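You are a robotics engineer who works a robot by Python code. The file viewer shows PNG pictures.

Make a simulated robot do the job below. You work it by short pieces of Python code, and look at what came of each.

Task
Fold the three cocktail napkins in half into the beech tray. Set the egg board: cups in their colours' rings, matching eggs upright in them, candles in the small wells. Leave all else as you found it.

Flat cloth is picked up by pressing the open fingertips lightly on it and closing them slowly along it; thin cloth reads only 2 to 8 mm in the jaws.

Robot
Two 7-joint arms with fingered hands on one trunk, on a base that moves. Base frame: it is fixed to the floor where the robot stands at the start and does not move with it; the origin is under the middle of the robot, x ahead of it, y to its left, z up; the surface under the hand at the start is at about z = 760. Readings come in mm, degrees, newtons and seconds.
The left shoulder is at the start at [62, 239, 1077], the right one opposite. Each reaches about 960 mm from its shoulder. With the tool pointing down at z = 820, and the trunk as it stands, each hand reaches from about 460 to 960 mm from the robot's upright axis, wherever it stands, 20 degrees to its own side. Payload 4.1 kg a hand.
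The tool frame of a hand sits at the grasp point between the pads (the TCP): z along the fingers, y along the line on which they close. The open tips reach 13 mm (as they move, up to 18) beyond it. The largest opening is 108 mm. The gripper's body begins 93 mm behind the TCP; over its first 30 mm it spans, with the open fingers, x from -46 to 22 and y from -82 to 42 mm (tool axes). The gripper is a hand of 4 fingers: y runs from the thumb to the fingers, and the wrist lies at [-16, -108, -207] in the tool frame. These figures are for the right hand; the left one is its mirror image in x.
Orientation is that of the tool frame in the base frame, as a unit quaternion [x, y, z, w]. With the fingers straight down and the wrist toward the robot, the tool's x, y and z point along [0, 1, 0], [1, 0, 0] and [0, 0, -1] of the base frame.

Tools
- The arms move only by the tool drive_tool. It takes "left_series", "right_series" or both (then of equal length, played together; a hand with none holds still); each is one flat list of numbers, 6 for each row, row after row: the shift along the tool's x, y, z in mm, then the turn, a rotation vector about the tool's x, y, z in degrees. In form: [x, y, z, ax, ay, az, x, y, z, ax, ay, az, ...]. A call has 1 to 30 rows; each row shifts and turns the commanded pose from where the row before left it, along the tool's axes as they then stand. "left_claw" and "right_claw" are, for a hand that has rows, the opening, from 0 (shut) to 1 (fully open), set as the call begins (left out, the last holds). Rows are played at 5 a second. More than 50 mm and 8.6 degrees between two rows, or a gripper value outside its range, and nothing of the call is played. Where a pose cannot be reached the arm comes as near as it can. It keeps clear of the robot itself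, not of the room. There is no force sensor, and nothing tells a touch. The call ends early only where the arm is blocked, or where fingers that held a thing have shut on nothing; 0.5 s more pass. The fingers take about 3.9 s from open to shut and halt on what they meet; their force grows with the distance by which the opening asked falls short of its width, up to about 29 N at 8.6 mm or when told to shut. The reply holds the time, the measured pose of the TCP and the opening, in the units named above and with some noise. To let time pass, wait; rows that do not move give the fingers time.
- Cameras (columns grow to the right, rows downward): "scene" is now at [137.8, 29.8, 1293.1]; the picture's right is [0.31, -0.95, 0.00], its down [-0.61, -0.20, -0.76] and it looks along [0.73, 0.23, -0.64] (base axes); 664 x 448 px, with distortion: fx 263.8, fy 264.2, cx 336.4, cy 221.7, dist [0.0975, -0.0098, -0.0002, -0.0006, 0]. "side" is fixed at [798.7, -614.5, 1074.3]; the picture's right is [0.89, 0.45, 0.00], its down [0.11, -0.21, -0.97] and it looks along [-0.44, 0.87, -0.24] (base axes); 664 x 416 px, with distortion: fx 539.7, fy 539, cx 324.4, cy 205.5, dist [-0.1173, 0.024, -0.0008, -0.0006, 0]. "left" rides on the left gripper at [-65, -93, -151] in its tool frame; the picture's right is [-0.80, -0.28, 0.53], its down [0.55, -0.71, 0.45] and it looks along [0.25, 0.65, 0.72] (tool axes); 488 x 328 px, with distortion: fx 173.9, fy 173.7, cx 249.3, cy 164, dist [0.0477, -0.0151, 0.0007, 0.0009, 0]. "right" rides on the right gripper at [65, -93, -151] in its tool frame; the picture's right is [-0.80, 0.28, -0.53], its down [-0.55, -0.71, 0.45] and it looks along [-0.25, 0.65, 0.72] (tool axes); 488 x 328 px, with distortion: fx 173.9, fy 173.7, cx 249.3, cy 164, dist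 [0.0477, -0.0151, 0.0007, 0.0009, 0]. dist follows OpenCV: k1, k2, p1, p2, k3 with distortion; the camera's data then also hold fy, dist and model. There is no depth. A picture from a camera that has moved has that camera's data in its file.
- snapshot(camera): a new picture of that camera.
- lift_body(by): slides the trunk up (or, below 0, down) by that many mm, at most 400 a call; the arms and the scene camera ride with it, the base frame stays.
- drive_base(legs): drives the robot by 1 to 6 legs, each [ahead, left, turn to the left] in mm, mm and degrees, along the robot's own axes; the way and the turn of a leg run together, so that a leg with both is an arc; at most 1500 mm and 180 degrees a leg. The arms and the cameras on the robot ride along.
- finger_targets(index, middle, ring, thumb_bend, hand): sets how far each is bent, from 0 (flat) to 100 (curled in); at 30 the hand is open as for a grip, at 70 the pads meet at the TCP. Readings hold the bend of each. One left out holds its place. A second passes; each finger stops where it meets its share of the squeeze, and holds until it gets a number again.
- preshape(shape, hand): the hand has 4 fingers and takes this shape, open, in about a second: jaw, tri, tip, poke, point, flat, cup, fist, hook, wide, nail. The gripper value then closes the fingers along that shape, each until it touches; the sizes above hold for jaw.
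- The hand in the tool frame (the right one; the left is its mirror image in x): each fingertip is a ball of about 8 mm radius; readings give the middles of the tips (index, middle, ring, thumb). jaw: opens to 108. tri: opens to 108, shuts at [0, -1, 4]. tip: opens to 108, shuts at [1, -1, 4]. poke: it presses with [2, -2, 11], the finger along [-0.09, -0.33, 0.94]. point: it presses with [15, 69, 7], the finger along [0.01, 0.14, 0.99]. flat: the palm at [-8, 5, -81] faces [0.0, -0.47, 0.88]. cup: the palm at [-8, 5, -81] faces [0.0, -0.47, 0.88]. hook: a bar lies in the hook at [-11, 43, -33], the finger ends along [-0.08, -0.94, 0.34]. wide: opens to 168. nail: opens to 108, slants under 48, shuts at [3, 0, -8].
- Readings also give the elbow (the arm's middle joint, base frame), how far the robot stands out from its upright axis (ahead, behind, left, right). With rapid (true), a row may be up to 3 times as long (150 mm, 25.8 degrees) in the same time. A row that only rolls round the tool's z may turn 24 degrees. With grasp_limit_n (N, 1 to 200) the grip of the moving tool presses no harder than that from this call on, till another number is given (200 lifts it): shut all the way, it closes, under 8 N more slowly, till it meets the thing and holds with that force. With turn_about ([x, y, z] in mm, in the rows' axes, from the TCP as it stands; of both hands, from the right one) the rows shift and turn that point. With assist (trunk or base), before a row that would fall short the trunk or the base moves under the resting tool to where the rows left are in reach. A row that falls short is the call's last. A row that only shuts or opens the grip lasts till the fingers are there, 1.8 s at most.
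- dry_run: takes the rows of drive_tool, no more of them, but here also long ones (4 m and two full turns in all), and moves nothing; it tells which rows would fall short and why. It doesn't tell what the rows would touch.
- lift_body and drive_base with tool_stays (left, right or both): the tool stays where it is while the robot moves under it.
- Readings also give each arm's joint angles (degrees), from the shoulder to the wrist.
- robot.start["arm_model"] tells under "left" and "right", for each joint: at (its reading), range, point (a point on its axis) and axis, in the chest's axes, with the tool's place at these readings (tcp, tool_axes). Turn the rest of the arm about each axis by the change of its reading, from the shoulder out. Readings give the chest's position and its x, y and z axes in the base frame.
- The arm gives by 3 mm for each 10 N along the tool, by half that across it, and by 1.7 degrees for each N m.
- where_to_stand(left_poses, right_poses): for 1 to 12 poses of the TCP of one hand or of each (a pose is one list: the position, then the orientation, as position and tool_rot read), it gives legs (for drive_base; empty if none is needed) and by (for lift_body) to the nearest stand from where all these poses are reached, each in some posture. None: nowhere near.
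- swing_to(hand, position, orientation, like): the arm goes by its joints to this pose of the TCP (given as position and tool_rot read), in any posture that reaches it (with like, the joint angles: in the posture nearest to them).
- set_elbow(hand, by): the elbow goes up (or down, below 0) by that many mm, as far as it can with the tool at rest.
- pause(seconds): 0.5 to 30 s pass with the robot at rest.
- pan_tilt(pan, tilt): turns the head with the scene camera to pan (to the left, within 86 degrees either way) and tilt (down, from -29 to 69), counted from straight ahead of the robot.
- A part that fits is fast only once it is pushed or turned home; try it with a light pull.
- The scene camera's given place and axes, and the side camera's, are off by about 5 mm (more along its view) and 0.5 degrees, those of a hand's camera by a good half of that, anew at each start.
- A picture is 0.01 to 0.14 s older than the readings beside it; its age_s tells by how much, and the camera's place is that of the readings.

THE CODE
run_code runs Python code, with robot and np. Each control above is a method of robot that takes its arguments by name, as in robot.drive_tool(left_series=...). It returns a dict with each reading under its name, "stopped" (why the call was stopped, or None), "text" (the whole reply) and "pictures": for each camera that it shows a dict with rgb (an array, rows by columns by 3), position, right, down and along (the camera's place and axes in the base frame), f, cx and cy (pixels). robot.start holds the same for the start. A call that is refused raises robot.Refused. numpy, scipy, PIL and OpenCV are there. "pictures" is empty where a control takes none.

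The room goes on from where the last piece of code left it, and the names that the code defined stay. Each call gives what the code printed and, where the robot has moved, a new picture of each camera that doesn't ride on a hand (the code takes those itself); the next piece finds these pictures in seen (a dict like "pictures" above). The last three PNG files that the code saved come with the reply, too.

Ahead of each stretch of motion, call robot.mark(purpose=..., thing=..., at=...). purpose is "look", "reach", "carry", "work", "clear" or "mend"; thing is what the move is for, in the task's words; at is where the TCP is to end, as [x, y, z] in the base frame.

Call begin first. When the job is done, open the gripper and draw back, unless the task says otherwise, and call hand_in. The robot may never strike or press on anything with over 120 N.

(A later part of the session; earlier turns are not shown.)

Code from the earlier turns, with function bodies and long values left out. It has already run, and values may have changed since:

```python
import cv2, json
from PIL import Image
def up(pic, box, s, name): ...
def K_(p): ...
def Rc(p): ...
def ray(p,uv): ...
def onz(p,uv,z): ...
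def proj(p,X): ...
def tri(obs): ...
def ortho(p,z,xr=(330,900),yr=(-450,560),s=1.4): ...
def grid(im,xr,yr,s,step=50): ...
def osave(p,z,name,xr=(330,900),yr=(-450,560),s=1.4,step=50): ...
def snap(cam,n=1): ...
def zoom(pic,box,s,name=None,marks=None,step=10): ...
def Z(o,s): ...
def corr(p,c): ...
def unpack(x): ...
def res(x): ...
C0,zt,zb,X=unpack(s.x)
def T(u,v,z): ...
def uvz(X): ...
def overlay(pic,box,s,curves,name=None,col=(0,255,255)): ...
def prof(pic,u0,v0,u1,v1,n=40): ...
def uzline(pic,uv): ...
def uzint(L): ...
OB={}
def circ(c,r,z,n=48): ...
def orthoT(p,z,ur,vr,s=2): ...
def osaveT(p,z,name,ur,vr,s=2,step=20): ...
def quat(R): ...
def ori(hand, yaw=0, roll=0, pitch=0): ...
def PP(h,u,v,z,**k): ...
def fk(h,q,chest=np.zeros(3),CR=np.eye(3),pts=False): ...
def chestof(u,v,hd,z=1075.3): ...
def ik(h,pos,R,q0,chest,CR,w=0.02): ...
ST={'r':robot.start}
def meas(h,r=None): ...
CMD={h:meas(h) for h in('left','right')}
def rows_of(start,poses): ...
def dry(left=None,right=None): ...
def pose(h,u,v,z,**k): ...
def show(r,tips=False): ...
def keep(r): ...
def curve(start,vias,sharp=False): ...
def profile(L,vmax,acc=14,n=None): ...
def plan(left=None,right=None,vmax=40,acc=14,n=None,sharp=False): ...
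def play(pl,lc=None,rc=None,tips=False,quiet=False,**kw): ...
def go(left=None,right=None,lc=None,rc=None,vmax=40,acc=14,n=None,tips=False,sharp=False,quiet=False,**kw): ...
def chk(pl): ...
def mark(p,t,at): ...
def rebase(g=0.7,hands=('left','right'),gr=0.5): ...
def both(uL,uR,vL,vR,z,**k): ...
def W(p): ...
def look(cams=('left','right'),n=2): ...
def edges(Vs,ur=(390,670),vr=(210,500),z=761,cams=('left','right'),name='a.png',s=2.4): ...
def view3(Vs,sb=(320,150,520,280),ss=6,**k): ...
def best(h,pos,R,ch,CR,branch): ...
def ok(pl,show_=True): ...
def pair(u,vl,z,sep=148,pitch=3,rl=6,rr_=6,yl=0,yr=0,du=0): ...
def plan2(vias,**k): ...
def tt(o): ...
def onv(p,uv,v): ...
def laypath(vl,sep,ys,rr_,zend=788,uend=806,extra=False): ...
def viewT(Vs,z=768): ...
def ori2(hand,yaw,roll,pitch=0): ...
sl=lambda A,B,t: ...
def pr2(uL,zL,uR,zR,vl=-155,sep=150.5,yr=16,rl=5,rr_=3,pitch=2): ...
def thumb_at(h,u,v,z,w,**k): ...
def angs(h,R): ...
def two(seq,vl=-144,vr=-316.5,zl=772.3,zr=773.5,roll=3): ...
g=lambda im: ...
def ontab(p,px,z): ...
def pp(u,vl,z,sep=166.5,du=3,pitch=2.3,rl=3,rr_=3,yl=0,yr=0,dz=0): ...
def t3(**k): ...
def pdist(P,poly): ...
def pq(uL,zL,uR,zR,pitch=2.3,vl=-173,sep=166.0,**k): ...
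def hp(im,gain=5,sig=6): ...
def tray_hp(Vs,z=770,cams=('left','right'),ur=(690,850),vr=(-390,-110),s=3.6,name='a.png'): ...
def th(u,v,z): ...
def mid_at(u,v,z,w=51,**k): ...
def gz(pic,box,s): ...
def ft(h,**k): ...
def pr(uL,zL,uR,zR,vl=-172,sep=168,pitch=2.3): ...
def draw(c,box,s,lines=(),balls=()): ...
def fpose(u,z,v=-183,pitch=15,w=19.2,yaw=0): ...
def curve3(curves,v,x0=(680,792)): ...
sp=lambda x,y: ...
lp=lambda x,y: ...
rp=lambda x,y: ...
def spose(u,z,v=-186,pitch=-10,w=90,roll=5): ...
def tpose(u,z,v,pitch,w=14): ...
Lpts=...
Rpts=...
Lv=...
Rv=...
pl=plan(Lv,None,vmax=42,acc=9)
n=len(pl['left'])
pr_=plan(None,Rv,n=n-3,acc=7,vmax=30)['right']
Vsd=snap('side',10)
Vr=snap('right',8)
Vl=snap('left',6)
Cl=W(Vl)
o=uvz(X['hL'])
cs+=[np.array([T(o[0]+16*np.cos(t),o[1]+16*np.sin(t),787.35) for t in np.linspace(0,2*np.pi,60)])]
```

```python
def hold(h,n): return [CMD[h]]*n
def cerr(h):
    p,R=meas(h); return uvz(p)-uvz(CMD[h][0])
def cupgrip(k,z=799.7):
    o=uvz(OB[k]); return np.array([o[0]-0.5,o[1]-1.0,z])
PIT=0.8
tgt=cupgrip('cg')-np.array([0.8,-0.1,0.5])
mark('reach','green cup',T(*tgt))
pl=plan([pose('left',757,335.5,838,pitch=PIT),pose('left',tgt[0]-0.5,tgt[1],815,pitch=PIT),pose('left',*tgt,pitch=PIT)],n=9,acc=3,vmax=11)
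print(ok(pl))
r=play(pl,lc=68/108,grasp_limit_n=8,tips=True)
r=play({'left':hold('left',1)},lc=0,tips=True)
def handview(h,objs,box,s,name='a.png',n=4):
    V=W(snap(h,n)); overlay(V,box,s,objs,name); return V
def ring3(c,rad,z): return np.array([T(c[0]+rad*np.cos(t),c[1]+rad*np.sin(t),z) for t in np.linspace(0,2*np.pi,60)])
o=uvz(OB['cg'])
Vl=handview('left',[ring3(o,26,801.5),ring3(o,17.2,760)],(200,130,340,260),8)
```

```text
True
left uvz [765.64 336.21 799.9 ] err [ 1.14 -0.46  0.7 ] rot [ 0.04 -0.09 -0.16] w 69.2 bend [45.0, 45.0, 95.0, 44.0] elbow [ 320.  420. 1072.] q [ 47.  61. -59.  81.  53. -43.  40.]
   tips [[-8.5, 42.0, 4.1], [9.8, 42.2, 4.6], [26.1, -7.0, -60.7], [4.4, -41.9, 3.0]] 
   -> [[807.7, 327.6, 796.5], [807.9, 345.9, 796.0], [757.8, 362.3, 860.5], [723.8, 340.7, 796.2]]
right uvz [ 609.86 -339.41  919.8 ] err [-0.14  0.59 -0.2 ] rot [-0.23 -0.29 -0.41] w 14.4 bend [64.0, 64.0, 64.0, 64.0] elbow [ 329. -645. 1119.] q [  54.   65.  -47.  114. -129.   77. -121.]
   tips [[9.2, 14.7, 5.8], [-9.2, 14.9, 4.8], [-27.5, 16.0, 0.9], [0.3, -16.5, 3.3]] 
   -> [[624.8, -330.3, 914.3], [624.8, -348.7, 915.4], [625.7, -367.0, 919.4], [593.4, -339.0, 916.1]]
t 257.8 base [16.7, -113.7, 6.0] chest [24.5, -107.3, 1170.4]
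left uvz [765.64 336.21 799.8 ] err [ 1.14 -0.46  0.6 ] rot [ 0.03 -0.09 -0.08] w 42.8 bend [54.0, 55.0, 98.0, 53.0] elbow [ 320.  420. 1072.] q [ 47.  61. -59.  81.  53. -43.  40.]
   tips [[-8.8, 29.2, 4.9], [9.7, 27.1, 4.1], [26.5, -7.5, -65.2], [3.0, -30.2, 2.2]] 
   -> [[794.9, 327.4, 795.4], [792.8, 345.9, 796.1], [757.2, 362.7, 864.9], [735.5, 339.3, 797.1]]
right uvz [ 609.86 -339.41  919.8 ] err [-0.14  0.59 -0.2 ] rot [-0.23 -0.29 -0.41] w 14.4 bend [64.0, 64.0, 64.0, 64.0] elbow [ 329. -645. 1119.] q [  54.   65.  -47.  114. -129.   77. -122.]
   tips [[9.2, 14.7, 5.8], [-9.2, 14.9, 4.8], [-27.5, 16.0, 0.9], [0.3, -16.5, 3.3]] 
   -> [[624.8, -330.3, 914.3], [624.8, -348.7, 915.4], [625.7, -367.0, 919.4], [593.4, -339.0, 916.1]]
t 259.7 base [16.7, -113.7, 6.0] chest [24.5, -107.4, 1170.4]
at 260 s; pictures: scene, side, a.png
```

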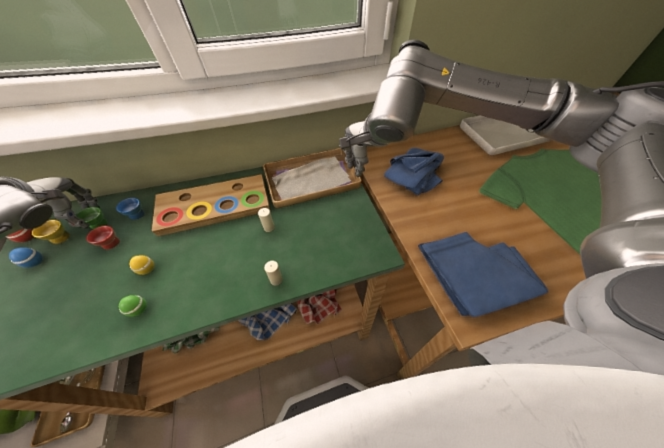

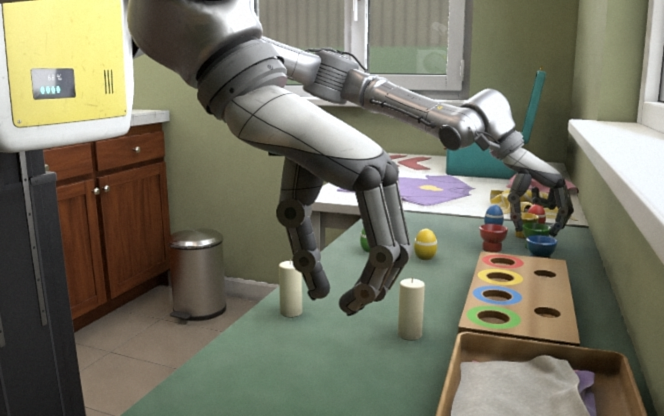

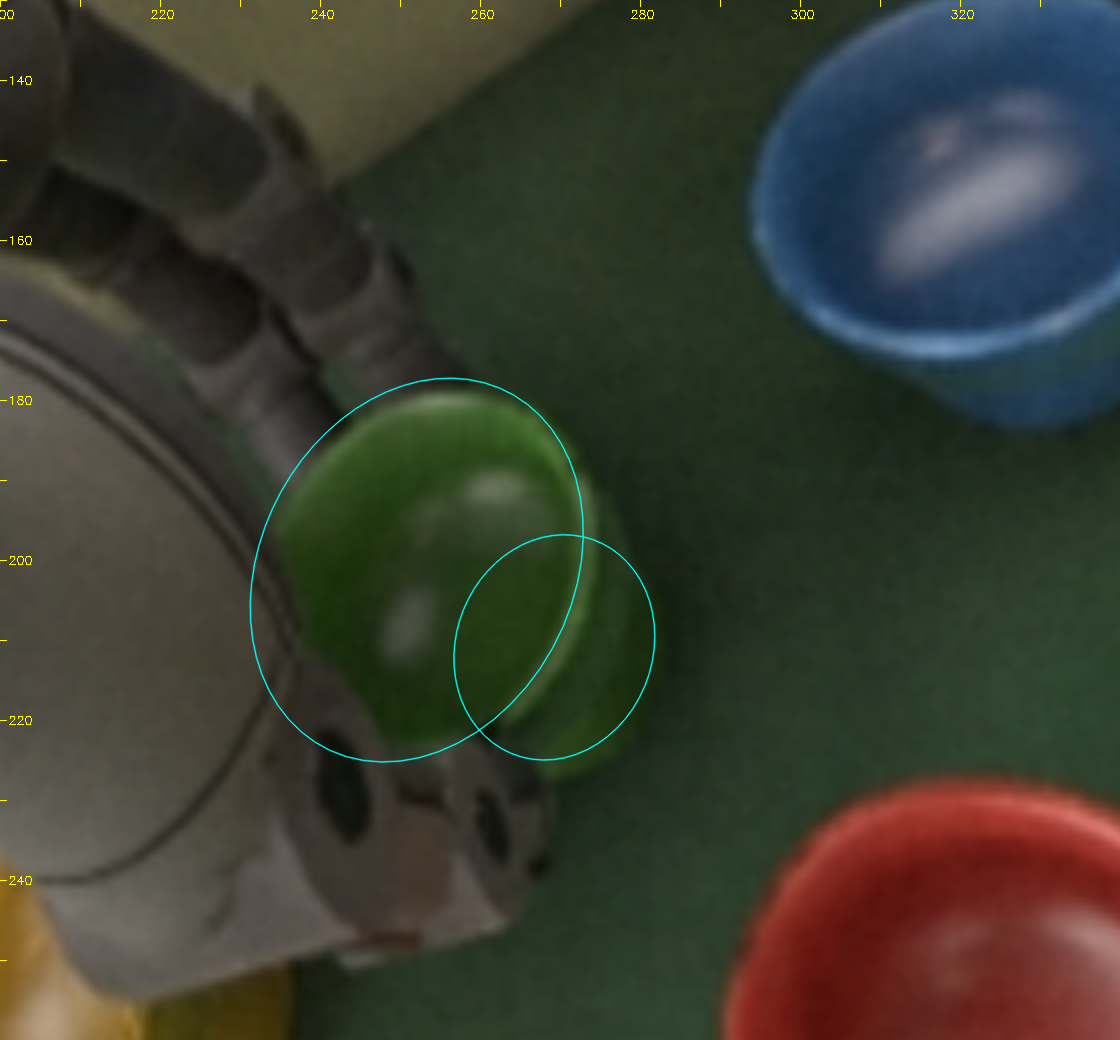

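```python
Lv=[pose('left',763,336,826,pitch=PIT),pose('left',750,318,860,pitch=PIT),pose('left',735,240,870,pitch=PIT),pose('left',721,90,864,pitch=PIT),pose('left',714.5,-30,852,pitch=PIT),pose('left',713.6,-60.5,838,pitch=PIT)]
pl=plan(Lv,vmax=40,acc=8)
print(len(pl['left']),ok(pl))
mark('carry','green cup',T(713.6,-60.5,838))
r=play(pl,tips=True)
Vs=look(('left','right','side'),5); C={c:W(Vs[c]) for c in Vs}
tc=uvz(meas('left')[0]); cc=tc[:2]+np.array([-2.3,0.9]); zf=tc[2]-39.8
hg=uvz(X['hg'])
objs=[ring3(cc,26,zf+41.5),ring3(cc,17.2,zf),ring3(hg,19,787.35)]
overlay(C['left'],(215,160,325,260),10,objs,'a.png')
overlay(C['side'],(455,250,535,335),12,objs,'c.png')
overlay(C['right'],(20,20,120,110),11,objs,'b.png')
```

```text
16 True
left uvz [713.23 -60.08 838.3 ] err [-0.37  0.42  0.3 ] rot [ 0.04 -0.09 -0.16] w 41.6 bend [54.0, 56.0, 100.0, 55.0] elbow [ 423.  249. 1021.] q [ 58.  32. -67.  98.  28. -79.  76.]
   tips [[-10.5, 28.4, 3.9], [9.7, 27.1, 4.1], [26.4, -4.8, -71.0], [3.0, -30.2, 2.2]] 
   -> [[741.7, -70.7, 834.8], [740.4, -50.5, 834.6], [707.4, -33.7, 909.2], [683.1, -57.0, 835.6]]
right uvz [ 609.85 -340.51  919.5 ] err [-0.15 -0.51 -0.5 ] rot [-0.23 -0.29 -0.41] w 14.4 bend [64.0, 64.0, 64.0, 64.0] elbow [ 329. -645. 1120.] q [  54.   65.  -47.  114. -129.   77. -121.]
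   tips [[9.2, 14.7, 5.8], [-9.2, 14.9, 4.8], [-27.5, 16.0, 0.9], [0.3, -16.5, 3.3]] 
   -> [[624.7, -331.4, 914.0], [624.8, -349.8, 915.1], [625.7, -368.1, 919.1], [593.4, -340.1, 915.8]]
t 264.2 base [16.7, -113.7, 6.0] chest [24.9, -108.8, 1171.1]
at 264 s; pictures: scene, side, a.png, c.png, b.png
```

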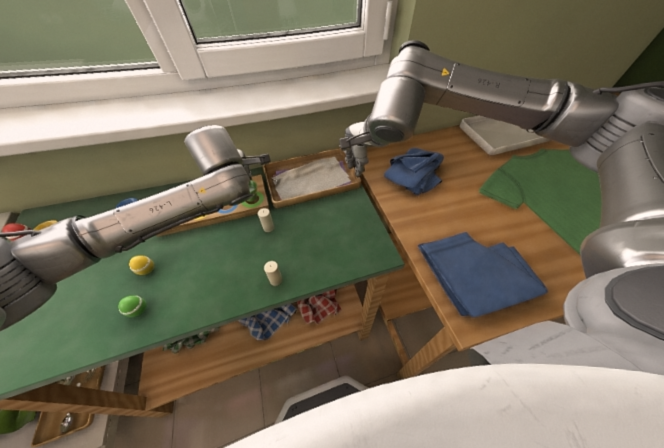

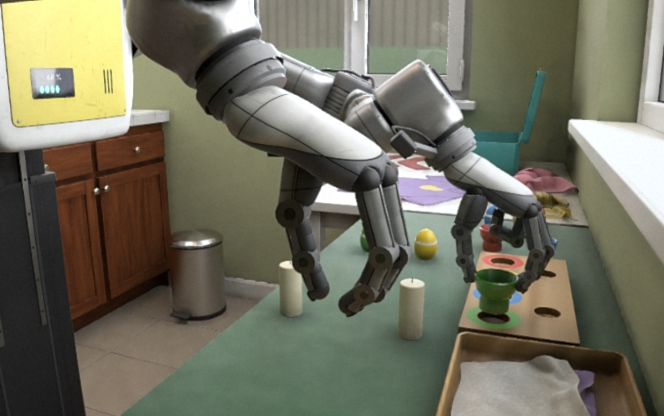

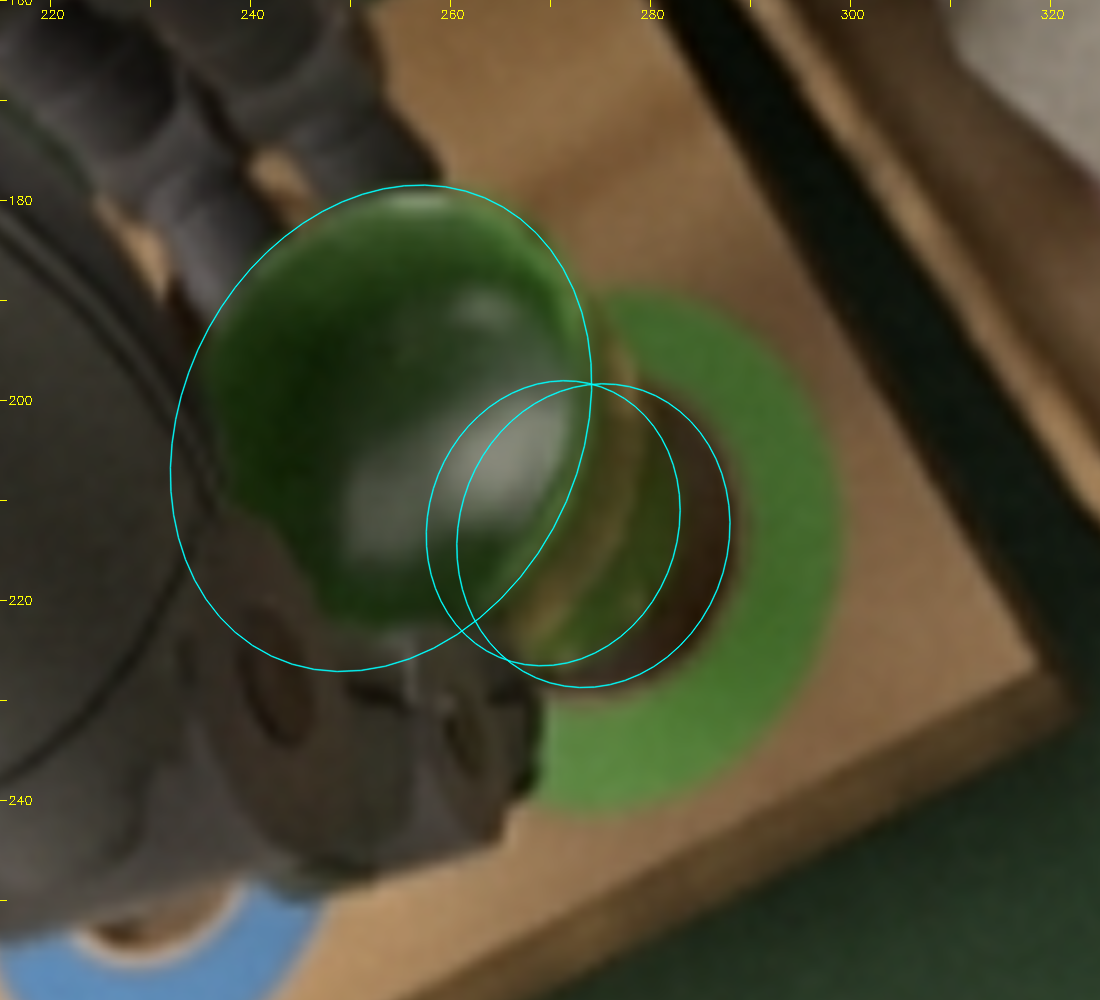

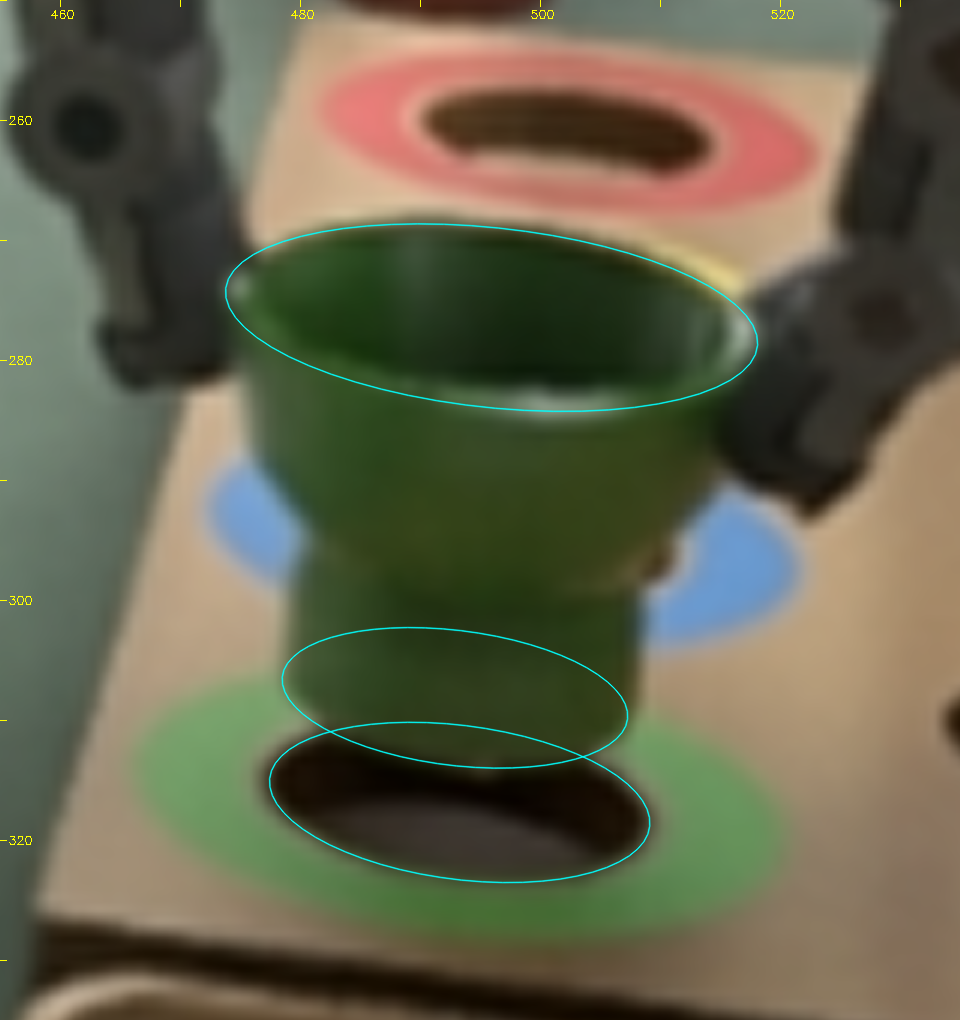

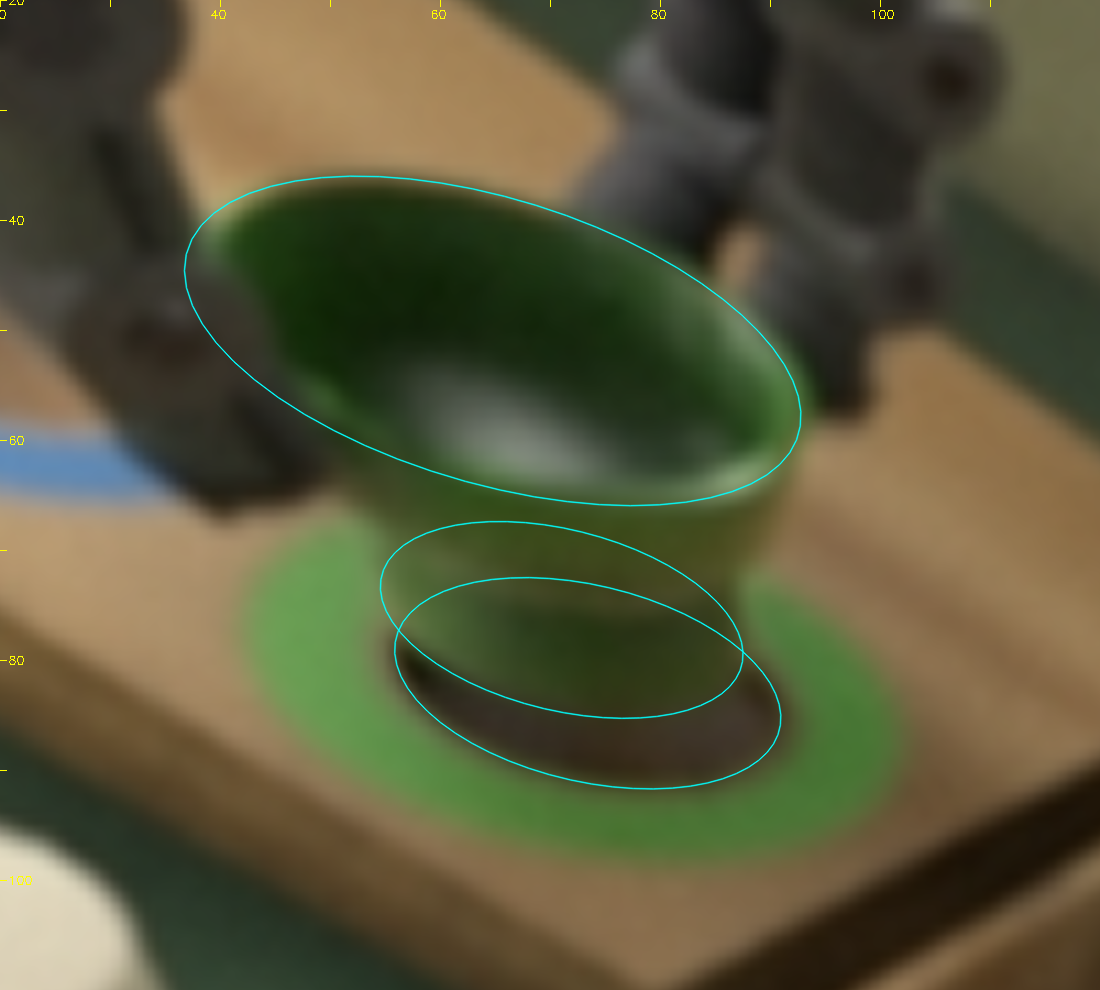

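```python
hr=uvz(X['hr']); hR=uvz(X['hR']); hL=uvz(X['hL'])
ims=[overlay(Cl,(415,135,488,190),11,[ring3(hr,19,787.35-d) for d in(8,12)]),overlay(Cl,(395,80,468,135),11,[ring3(hL,16,787.35-d) for d in(8,12)])]
Image.fromarray(np.hstack(ims)).save('a.png')
Vl=snap('left',8)
Image.fromarray(hp(zoom(Vl,(280,90,440,230),8))).save('b.png')
Image.fromarray(grid(hp(orthoT(W(Vl),773,(670,850),(-260,-105),5.5)),(670,850),(-260,-105),5.5,20)).save('c.png')
```

```text
at 264 s; pictures: a.png, b.png, c.png
```

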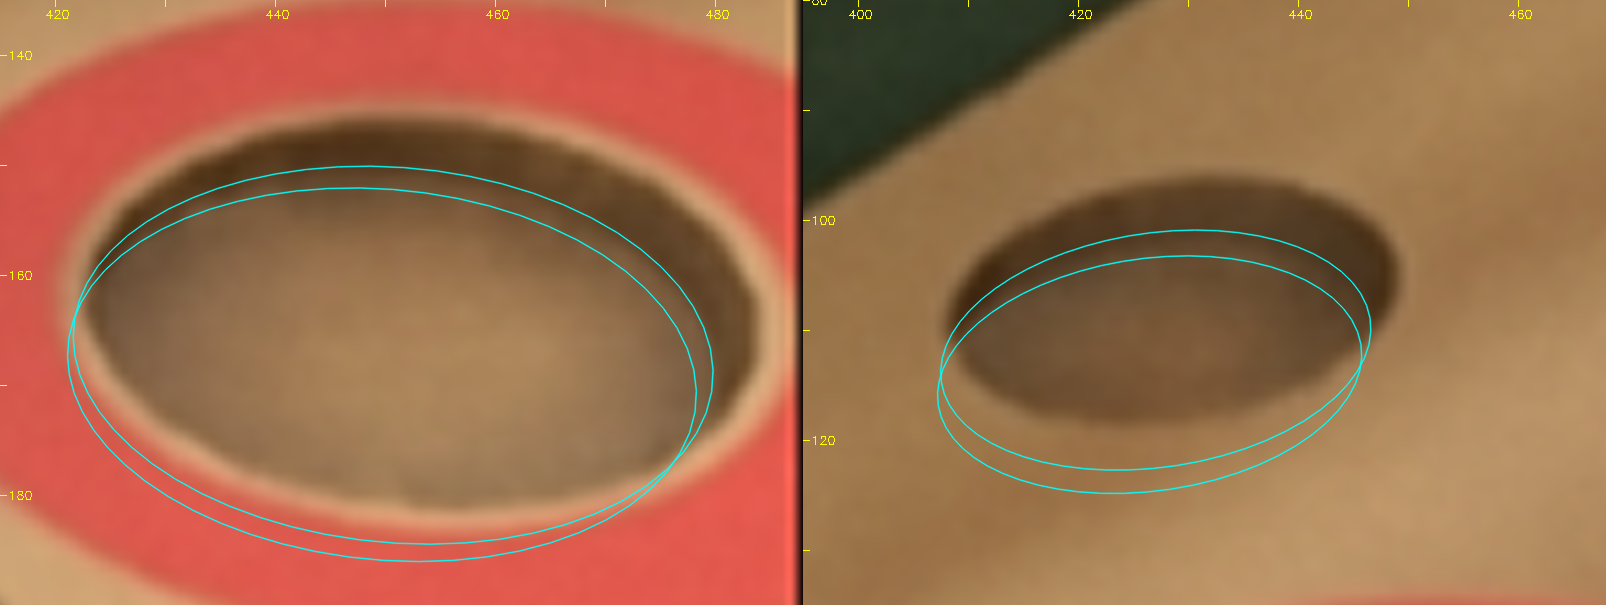

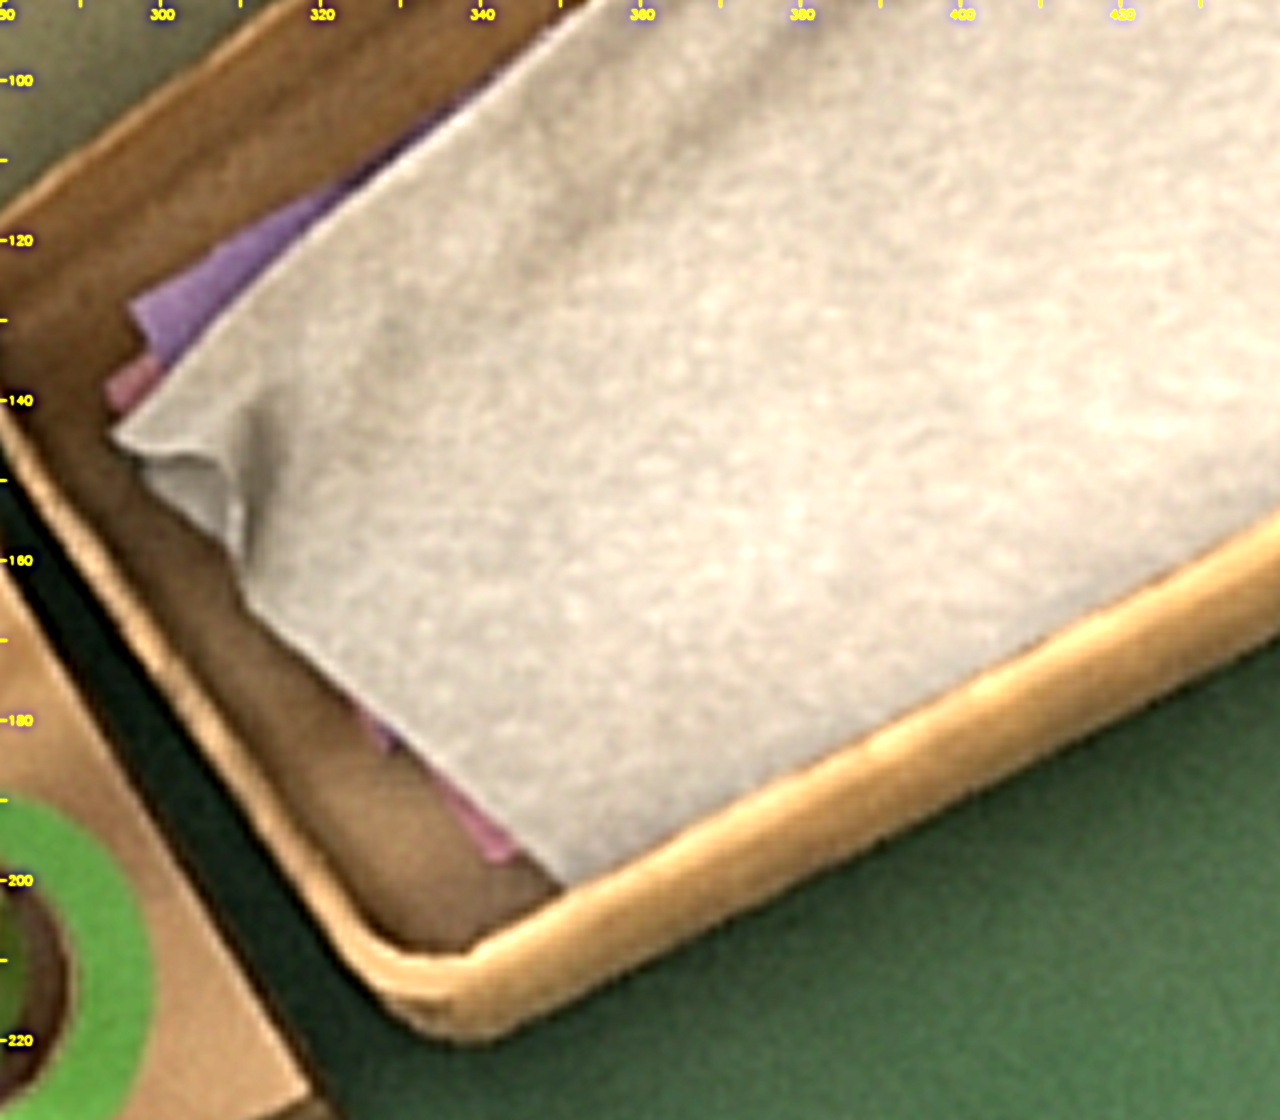

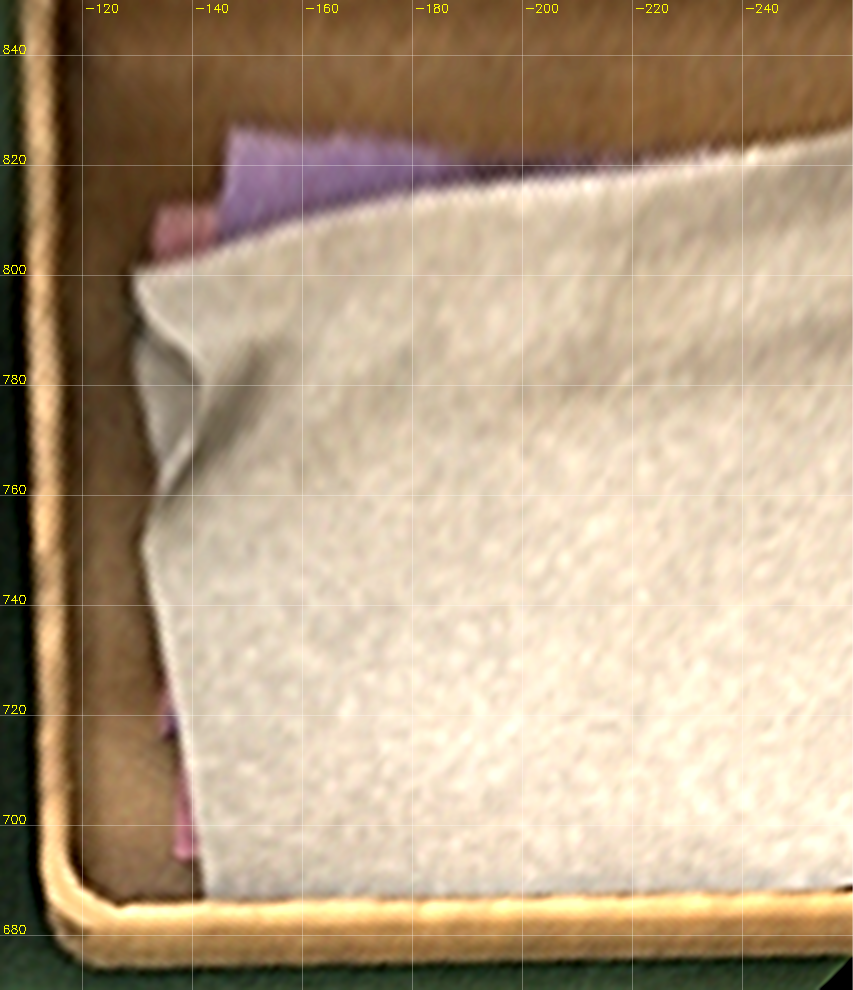

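```python
def lower(h,du,dv,dz,n=6):
    p0,R_=CMD[h]; fr=profile(1,0.3,0.12,n); out=[]
    for i,f in enumerate(fr):
        l=min(1,(i+1)/2); out.append((p0+T(du*l,dv*l,dz*f),R_))
    return out
mark('carry','green cup',CMD['left'][0]+T(1.2,-1,-21.1))
r=play({'left':lower('left',1.2,-1.0,-21.1)},tips=True)
Vs=look(('left','right','side'),3); C={c:W(Vs[c]) for c in Vs}
objs=[ring3(hg,26,777.6+41.5),ring3(hg,19,787.35)]
Image.fromarray(np.hstack([overlay(C['left'],(215,160,315,250),7,objs),overlay(C['side'],(455,265,535,335),9,objs),overlay(C['right'],(20,30,120,120),7,objs)])).save('a.png')
```

```text
left uvz [714.62 -61.13 817.4 ] err [-0.18  0.37  0.5 ] rot [ 0.03 -0.09 -0.08] w 41.2 bend [54.0, 56.0, 100.0, 54.0] elbow [ 421.  246. 1014.] q [ 57.  31. -68.  96.  27. -77.  77.]
   tips [[-10.5, 28.4, 3.9], [9.7, 27.1, 4.1], [26.4, -4.8, -71.0], [3.0, -30.2, 2.2]] 
   -> [[743.1, -71.7, 813.9], [741.8, -51.5, 813.7], [708.8, -34.8, 888.3], [684.5, -58.1, 814.7]]
right uvz [ 609.75 -340.5   919.6 ] err [-0.25 -0.5  -0.4 ] rot [-0.23 -0.29 -0.41] w 14.4 bend [64.0, 64.0, 64.0, 64.0] elbow [ 329. -645. 1120.] q [  53.   65.  -47.  114. -129.   77. -121.]
   tips [[9.2, 14.7, 5.8], [-9.2, 14.9, 4.8], [-27.5, 16.0, 0.9], [0.3, -16.5, 3.3]] 
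   -> [[624.6, -331.4, 914.1], [624.7, -349.8, 915.2], [625.6, -368.1, 919.2], [593.3, -340.1, 915.9]]
t 265.7 base [16.7, -113.7, 6.0] chest [24.7, -108.8, 1171.6]
at 266 s; pictures: scene, side
```

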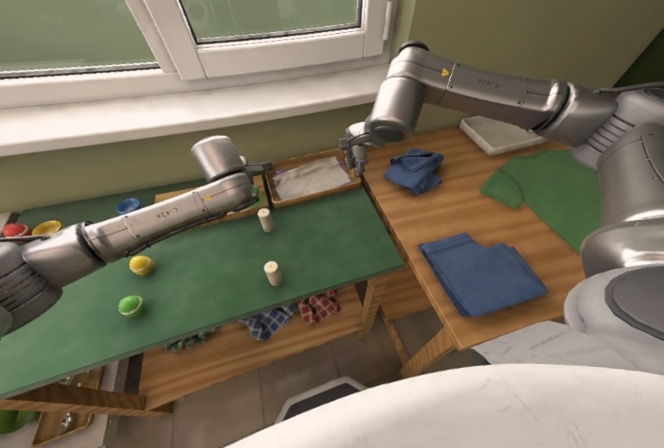

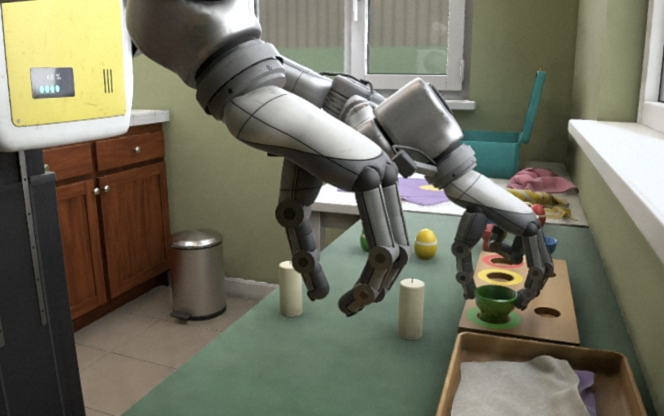

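```python
im=np.hstack([overlay(C['left'],(215,160,315,250),7,objs),overlay(C['side'],(455,265,535,335),9,objs),overlay(C['right'],(20,30,120,120),7,objs)])
print(im.shape)
Image.fromarray(cv2.resize(im,None,fx=0.85,fy=0.85,interpolation=cv2.INTER_AREA)).save('a.png')
```

```text
(630, 2120, 3)
at 266 s; pictures: a.png
```

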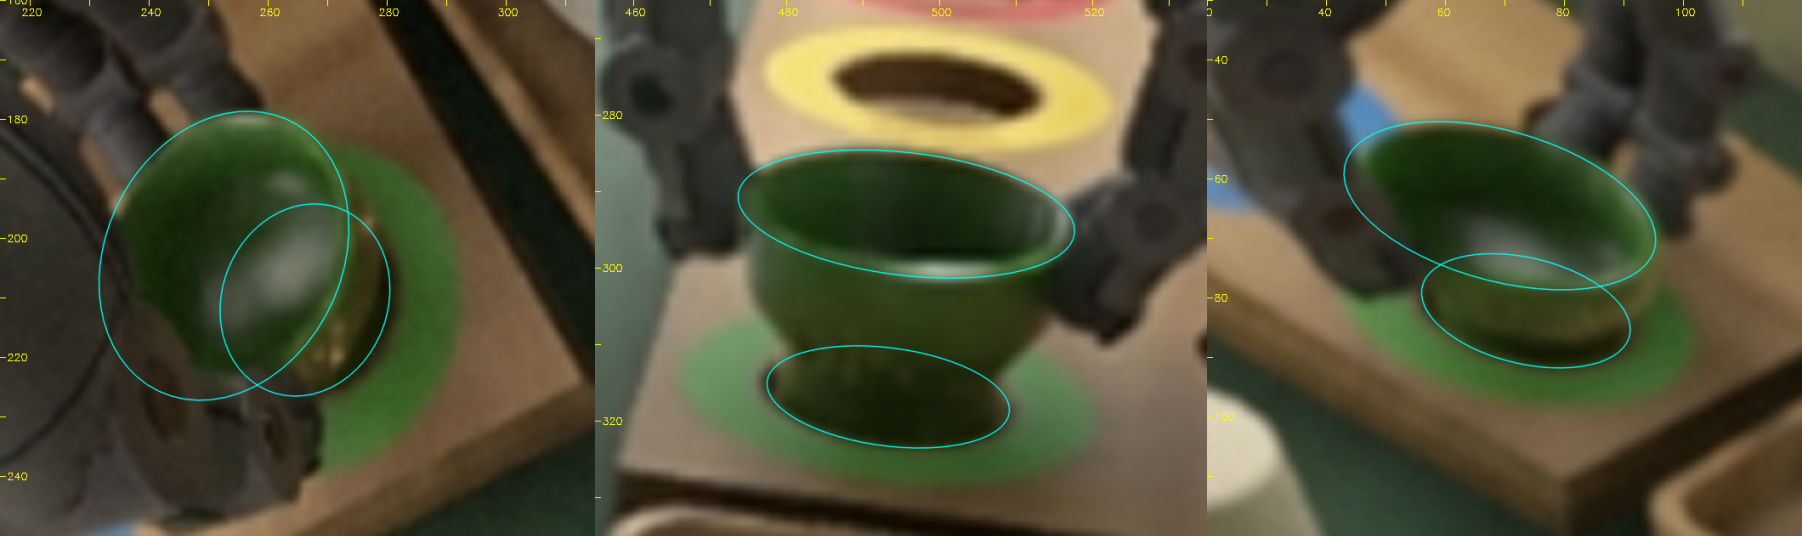

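```python
def release_and_go(h,vias,claw,wait=3,vmax=40,acc=8,purpose=None):
    pl=plan(**{h:vias},vmax=vmax,acc=acc); pl[h]=hold(h,wait)+pl[h]
    assert ok(pl)
    return pl
def fetch_cup(k,name,prev,err=(1.1,-0.45,0.65),mid=()):
    o=uvz(OB[k]); tg=np.array([o[0]+1.6,o[1]-1.0,799.8])-np.array(err); c0=uvz(CMD['left'][0])
    up=pose('left',c0[0],c0[1]+2,c0[2]+24,pitch=PIT)
    pl=plan([up]+list(mid)+[pose('left',tg[0]-3,tg[1]-3,826,pitch=PIT),pose('left',tg[0],tg[1],812,pitch=PIT),pose('left',*tg,pitch=PIT)],vmax=38,acc=6)
    pl['left']=hold('left',3)+pl['left']; assert ok(pl); print(len(pl['left']))
    mark('clear',prev,up[0]); play({'left':pl['left'][:6]},lc=68/108,quiet=True) if False else None
    mark('reach',name,T(*tg)); r=play(pl,lc=68/108,quiet=True); print('at cup',uvz(meas('left')[0]),cerr('left'),r['left_gripper_width'])
    return r
def close(h,lim=8):
    r=play({h:hold(h,1)},**{('lc' if h=='left' else 'rc'):0},grasp_limit_n=lim,quiet=True); print('grip',r[h+'_gripper_width'],np.array(r[h+'_fingertips']).tolist(),r['time']); return r
# release first (its own stretch), then the reach
mark('clear','green cup',CMD['left'][0]+T(0,0,20))
o=uvz(OB['cb']); tg=np.array([o[0]+1.6,o[1]-1.0,799.8])-np.array([1.1,-0.45,0.65]); c0=uvz(CMD['left'][0])
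vias=[pose('left',c0[0],c0[1]+2,c0[2]+24,pitch=PIT),pose('left',722,20,852,pitch=PIT),pose('left',748,190,848,pitch=PIT),pose('left',tg[0]-3,tg[1]-4,826,pitch=PIT),pose('left',tg[0],tg[1],812,pitch=PIT),pose('left',*tg,pitch=PIT)]
pl=plan(vias,vmax=38,acc=6); print(len(pl['left']),ok(pl))
r=play({'left':hold('left',2)},lc=68/108,quiet=True); print(r['left_gripper_width'],r['time'])
mark('reach','blue cup',T(*tg))
r=play(pl,tips=True)
Vl=handview('left',[ring3(o,26,801.5),ring3(o,17.2,760)],(200,130,340,260),6,n=2)
```

```text
16 True
70.0 267.4
left uvz [773.09 253.08 799.5 ] err [0.63 0.89 0.35] rot [ 0.03 -0.09 -0.08] w 70.0 bend [45.0, 45.0, 95.0, 43.0] elbow [ 343.  394. 1057.] q [ 49.  56. -61.  85.  44. -49.  50.]
   tips [[-8.6, 41.2, 4.6], [10.0, 41.1, 4.2], [26.8, -7.7, -60.2], [5.4, -41.1, 2.6]] 
   -> [[814.3, 244.4, 795.5], [814.3, 263.0, 795.9], [764.5, 279.9, 859.6], [732.0, 258.5, 796.3]]
right uvz [ 609.84 -339.61  919.7 ] err [-0.16  0.39 -0.3 ] rot [-0.23 -0.29 -0.41] w 14.4 bend [64.0, 64.0, 64.0, 64.0] elbow [ 329. -645. 1120.] q [  54.   65.  -47.  114. -129.   77. -121.]
   tips [[9.2, 14.7, 5.8], [-9.2, 14.9, 4.8], [-27.5, 16.0, 0.9], [0.3, -16.5, 3.3]] 
   -> [[624.7, -330.5, 914.2], [624.8, -348.9, 915.3], [625.7, -367.2, 919.3], [593.4, -339.2, 916.0]]
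t 271.4 base [16.7, -113.7, 6.0] chest [24.6, -107.6, 1170.8]
at 271 s; pictures: scene, side, a.png
```

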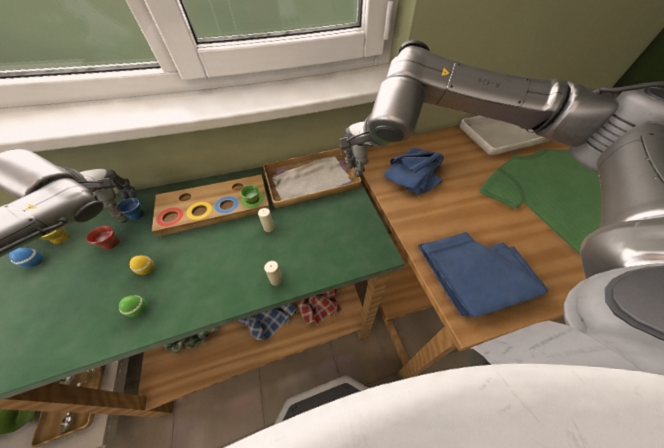

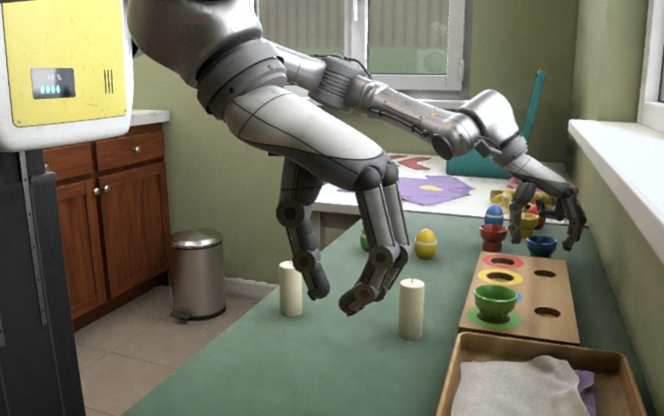

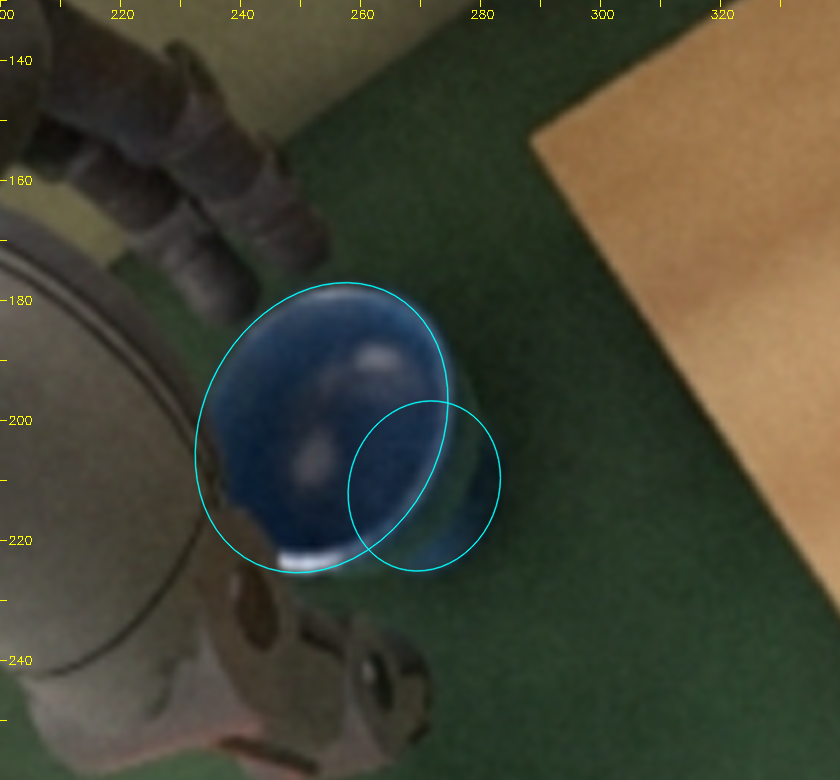

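```python
def hoverview(hole,cc_off,rad=(26,17.2),h='left',dzf=39.8,hr_=19,cams=('left','side','right')):
    global Vs,C
    Vs=look(cams,4); C={c:W(Vs[c]) for c in Vs}
    tc=uvz(meas(h)[0]); cc=tc[:2]+np.array(cc_off); zf=tc[2]-dzf
    objs=[ring3(cc,rad[0],zf+41.5),ring3(cc,rad[1],zf),ring3(hole,hr_,787.35)]
    ims=[]
    for c in cams:
        P_=np.vstack([proj(C[c],o_) for o_ in objs]); m=(P_.min(0)+P_.max(0))/2; half=(P_.max(0)-P_.min(0)).max()/2+6
        ims.append(cv2.resize(g(overlay(C[c],(m[0]-half,m[1]-half,m[0]+half,m[1]+half),650/(2*half),objs)),(650,650)))
    Image.fromarray(np.hstack(ims)).save('a.png'); print('tcp',tc.round(1),'model centre',cc.round(1),'foot z',round(zf,1),'hole',np.round(hole[:2],1),'px/mm scale shown')
mark('reach','blue cup',CMD['left'][0]); close('left')
hb=uvz(X['hb']); c0=uvz(CMD['left'][0])
Lv=[pose('left',c0[0]-2,c0[1],828,pitch=PIT),pose('left',757,225,846,pitch=PIT),pose('left',733,125,851,pitch=PIT),pose('left',716,30,847,pitch=PIT),pose('left',714.2,12.2,838,pitch=PIT)]
pl=plan(Lv,vmax=36,acc=7); print(len(pl['left']),ok(pl))
mark('carry','blue cup',T(714.2,12.2,838))
r=play(pl,quiet=True); print(r['left_gripper_width'],r['left_fingertips'],cerr('left'))
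hoverview(hb,(-2.0,0.0),dzf=39.5)
```

```text
grip 42.0 [[-9.9, 27.7, 3.5], [10.0, 25.2, 3.6], [27.5, -7.1, -65.5], [3.6, -32.0, 2.8]] 273.3
13 True
41.2 [[-10.4, 27.3, 5.4], [10.0, 25.2, 3.6], [27.7, -4.4, -71.0], [3.6, -32.0, 2.8]] [-0.1   0.12  0.5 ]
tcp [714.1  12.3 838.5] model centre [712.1  12.3] foot z 799.0 hole [712.2  12.5] px/mm scale shown
at 277 s; pictures: scene, side, a.png
```

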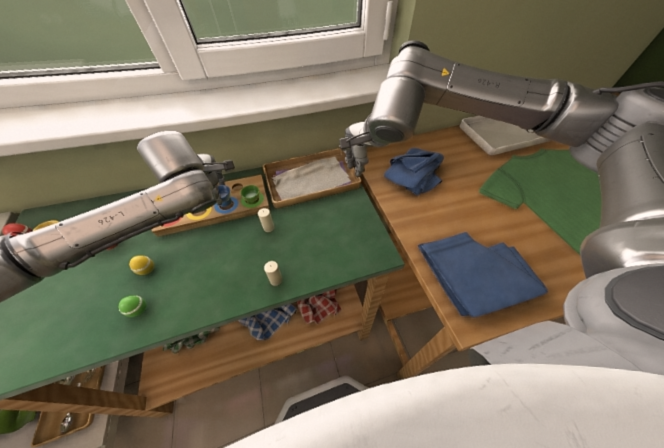

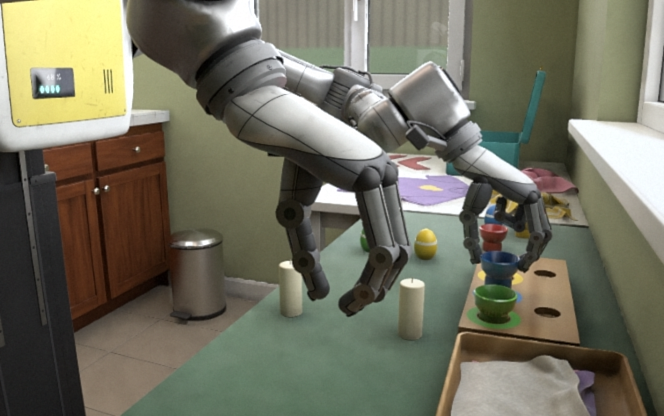

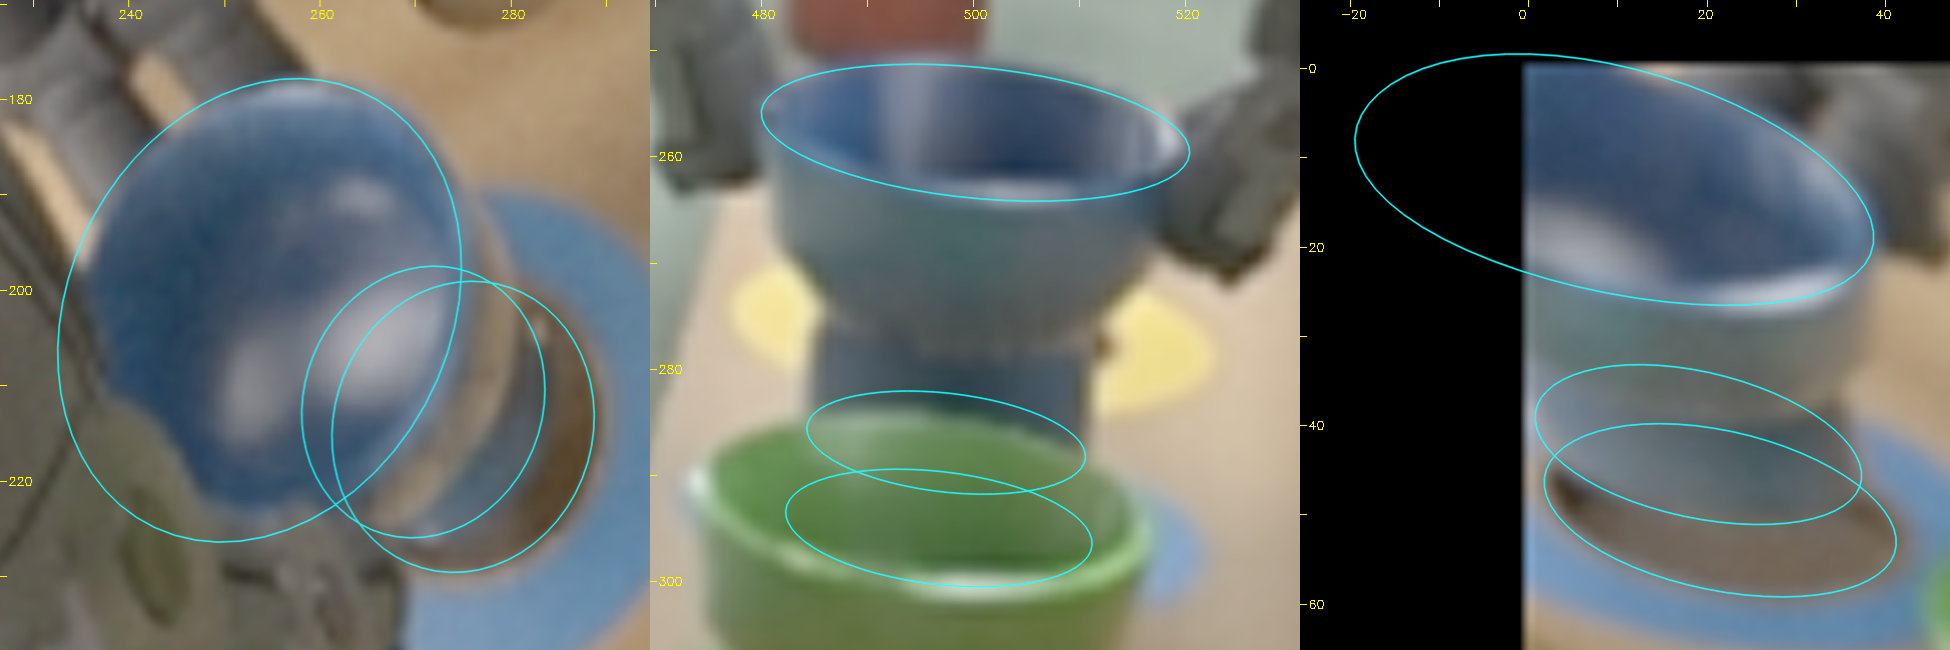

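```python
mark('carry','blue cup',CMD['left'][0]+T(0,0,-21.5))
r=play({'left':lower('left',0,-0.1,-21.5)},quiet=True); print(r['left_gripper_width'],r['left_fingertips'],cerr('left'))
hoverview(hb,(-2.0,0.0),dzf=39.5)
```

```text
41.2 [[-10.4, 27.3, 5.4], [10.0, 25.2, 3.6], [27.7, -4.4, -71.0], [3.6, -32.0, 2.8]] [-0.21  0.13  0.6 ]
tcp [714.   12.2 817.1] model centre [712.   12.2] foot z 777.6 hole [712.2  12.5] px/mm scale shown
at 278 s; pictures: scene, side, a.png
```

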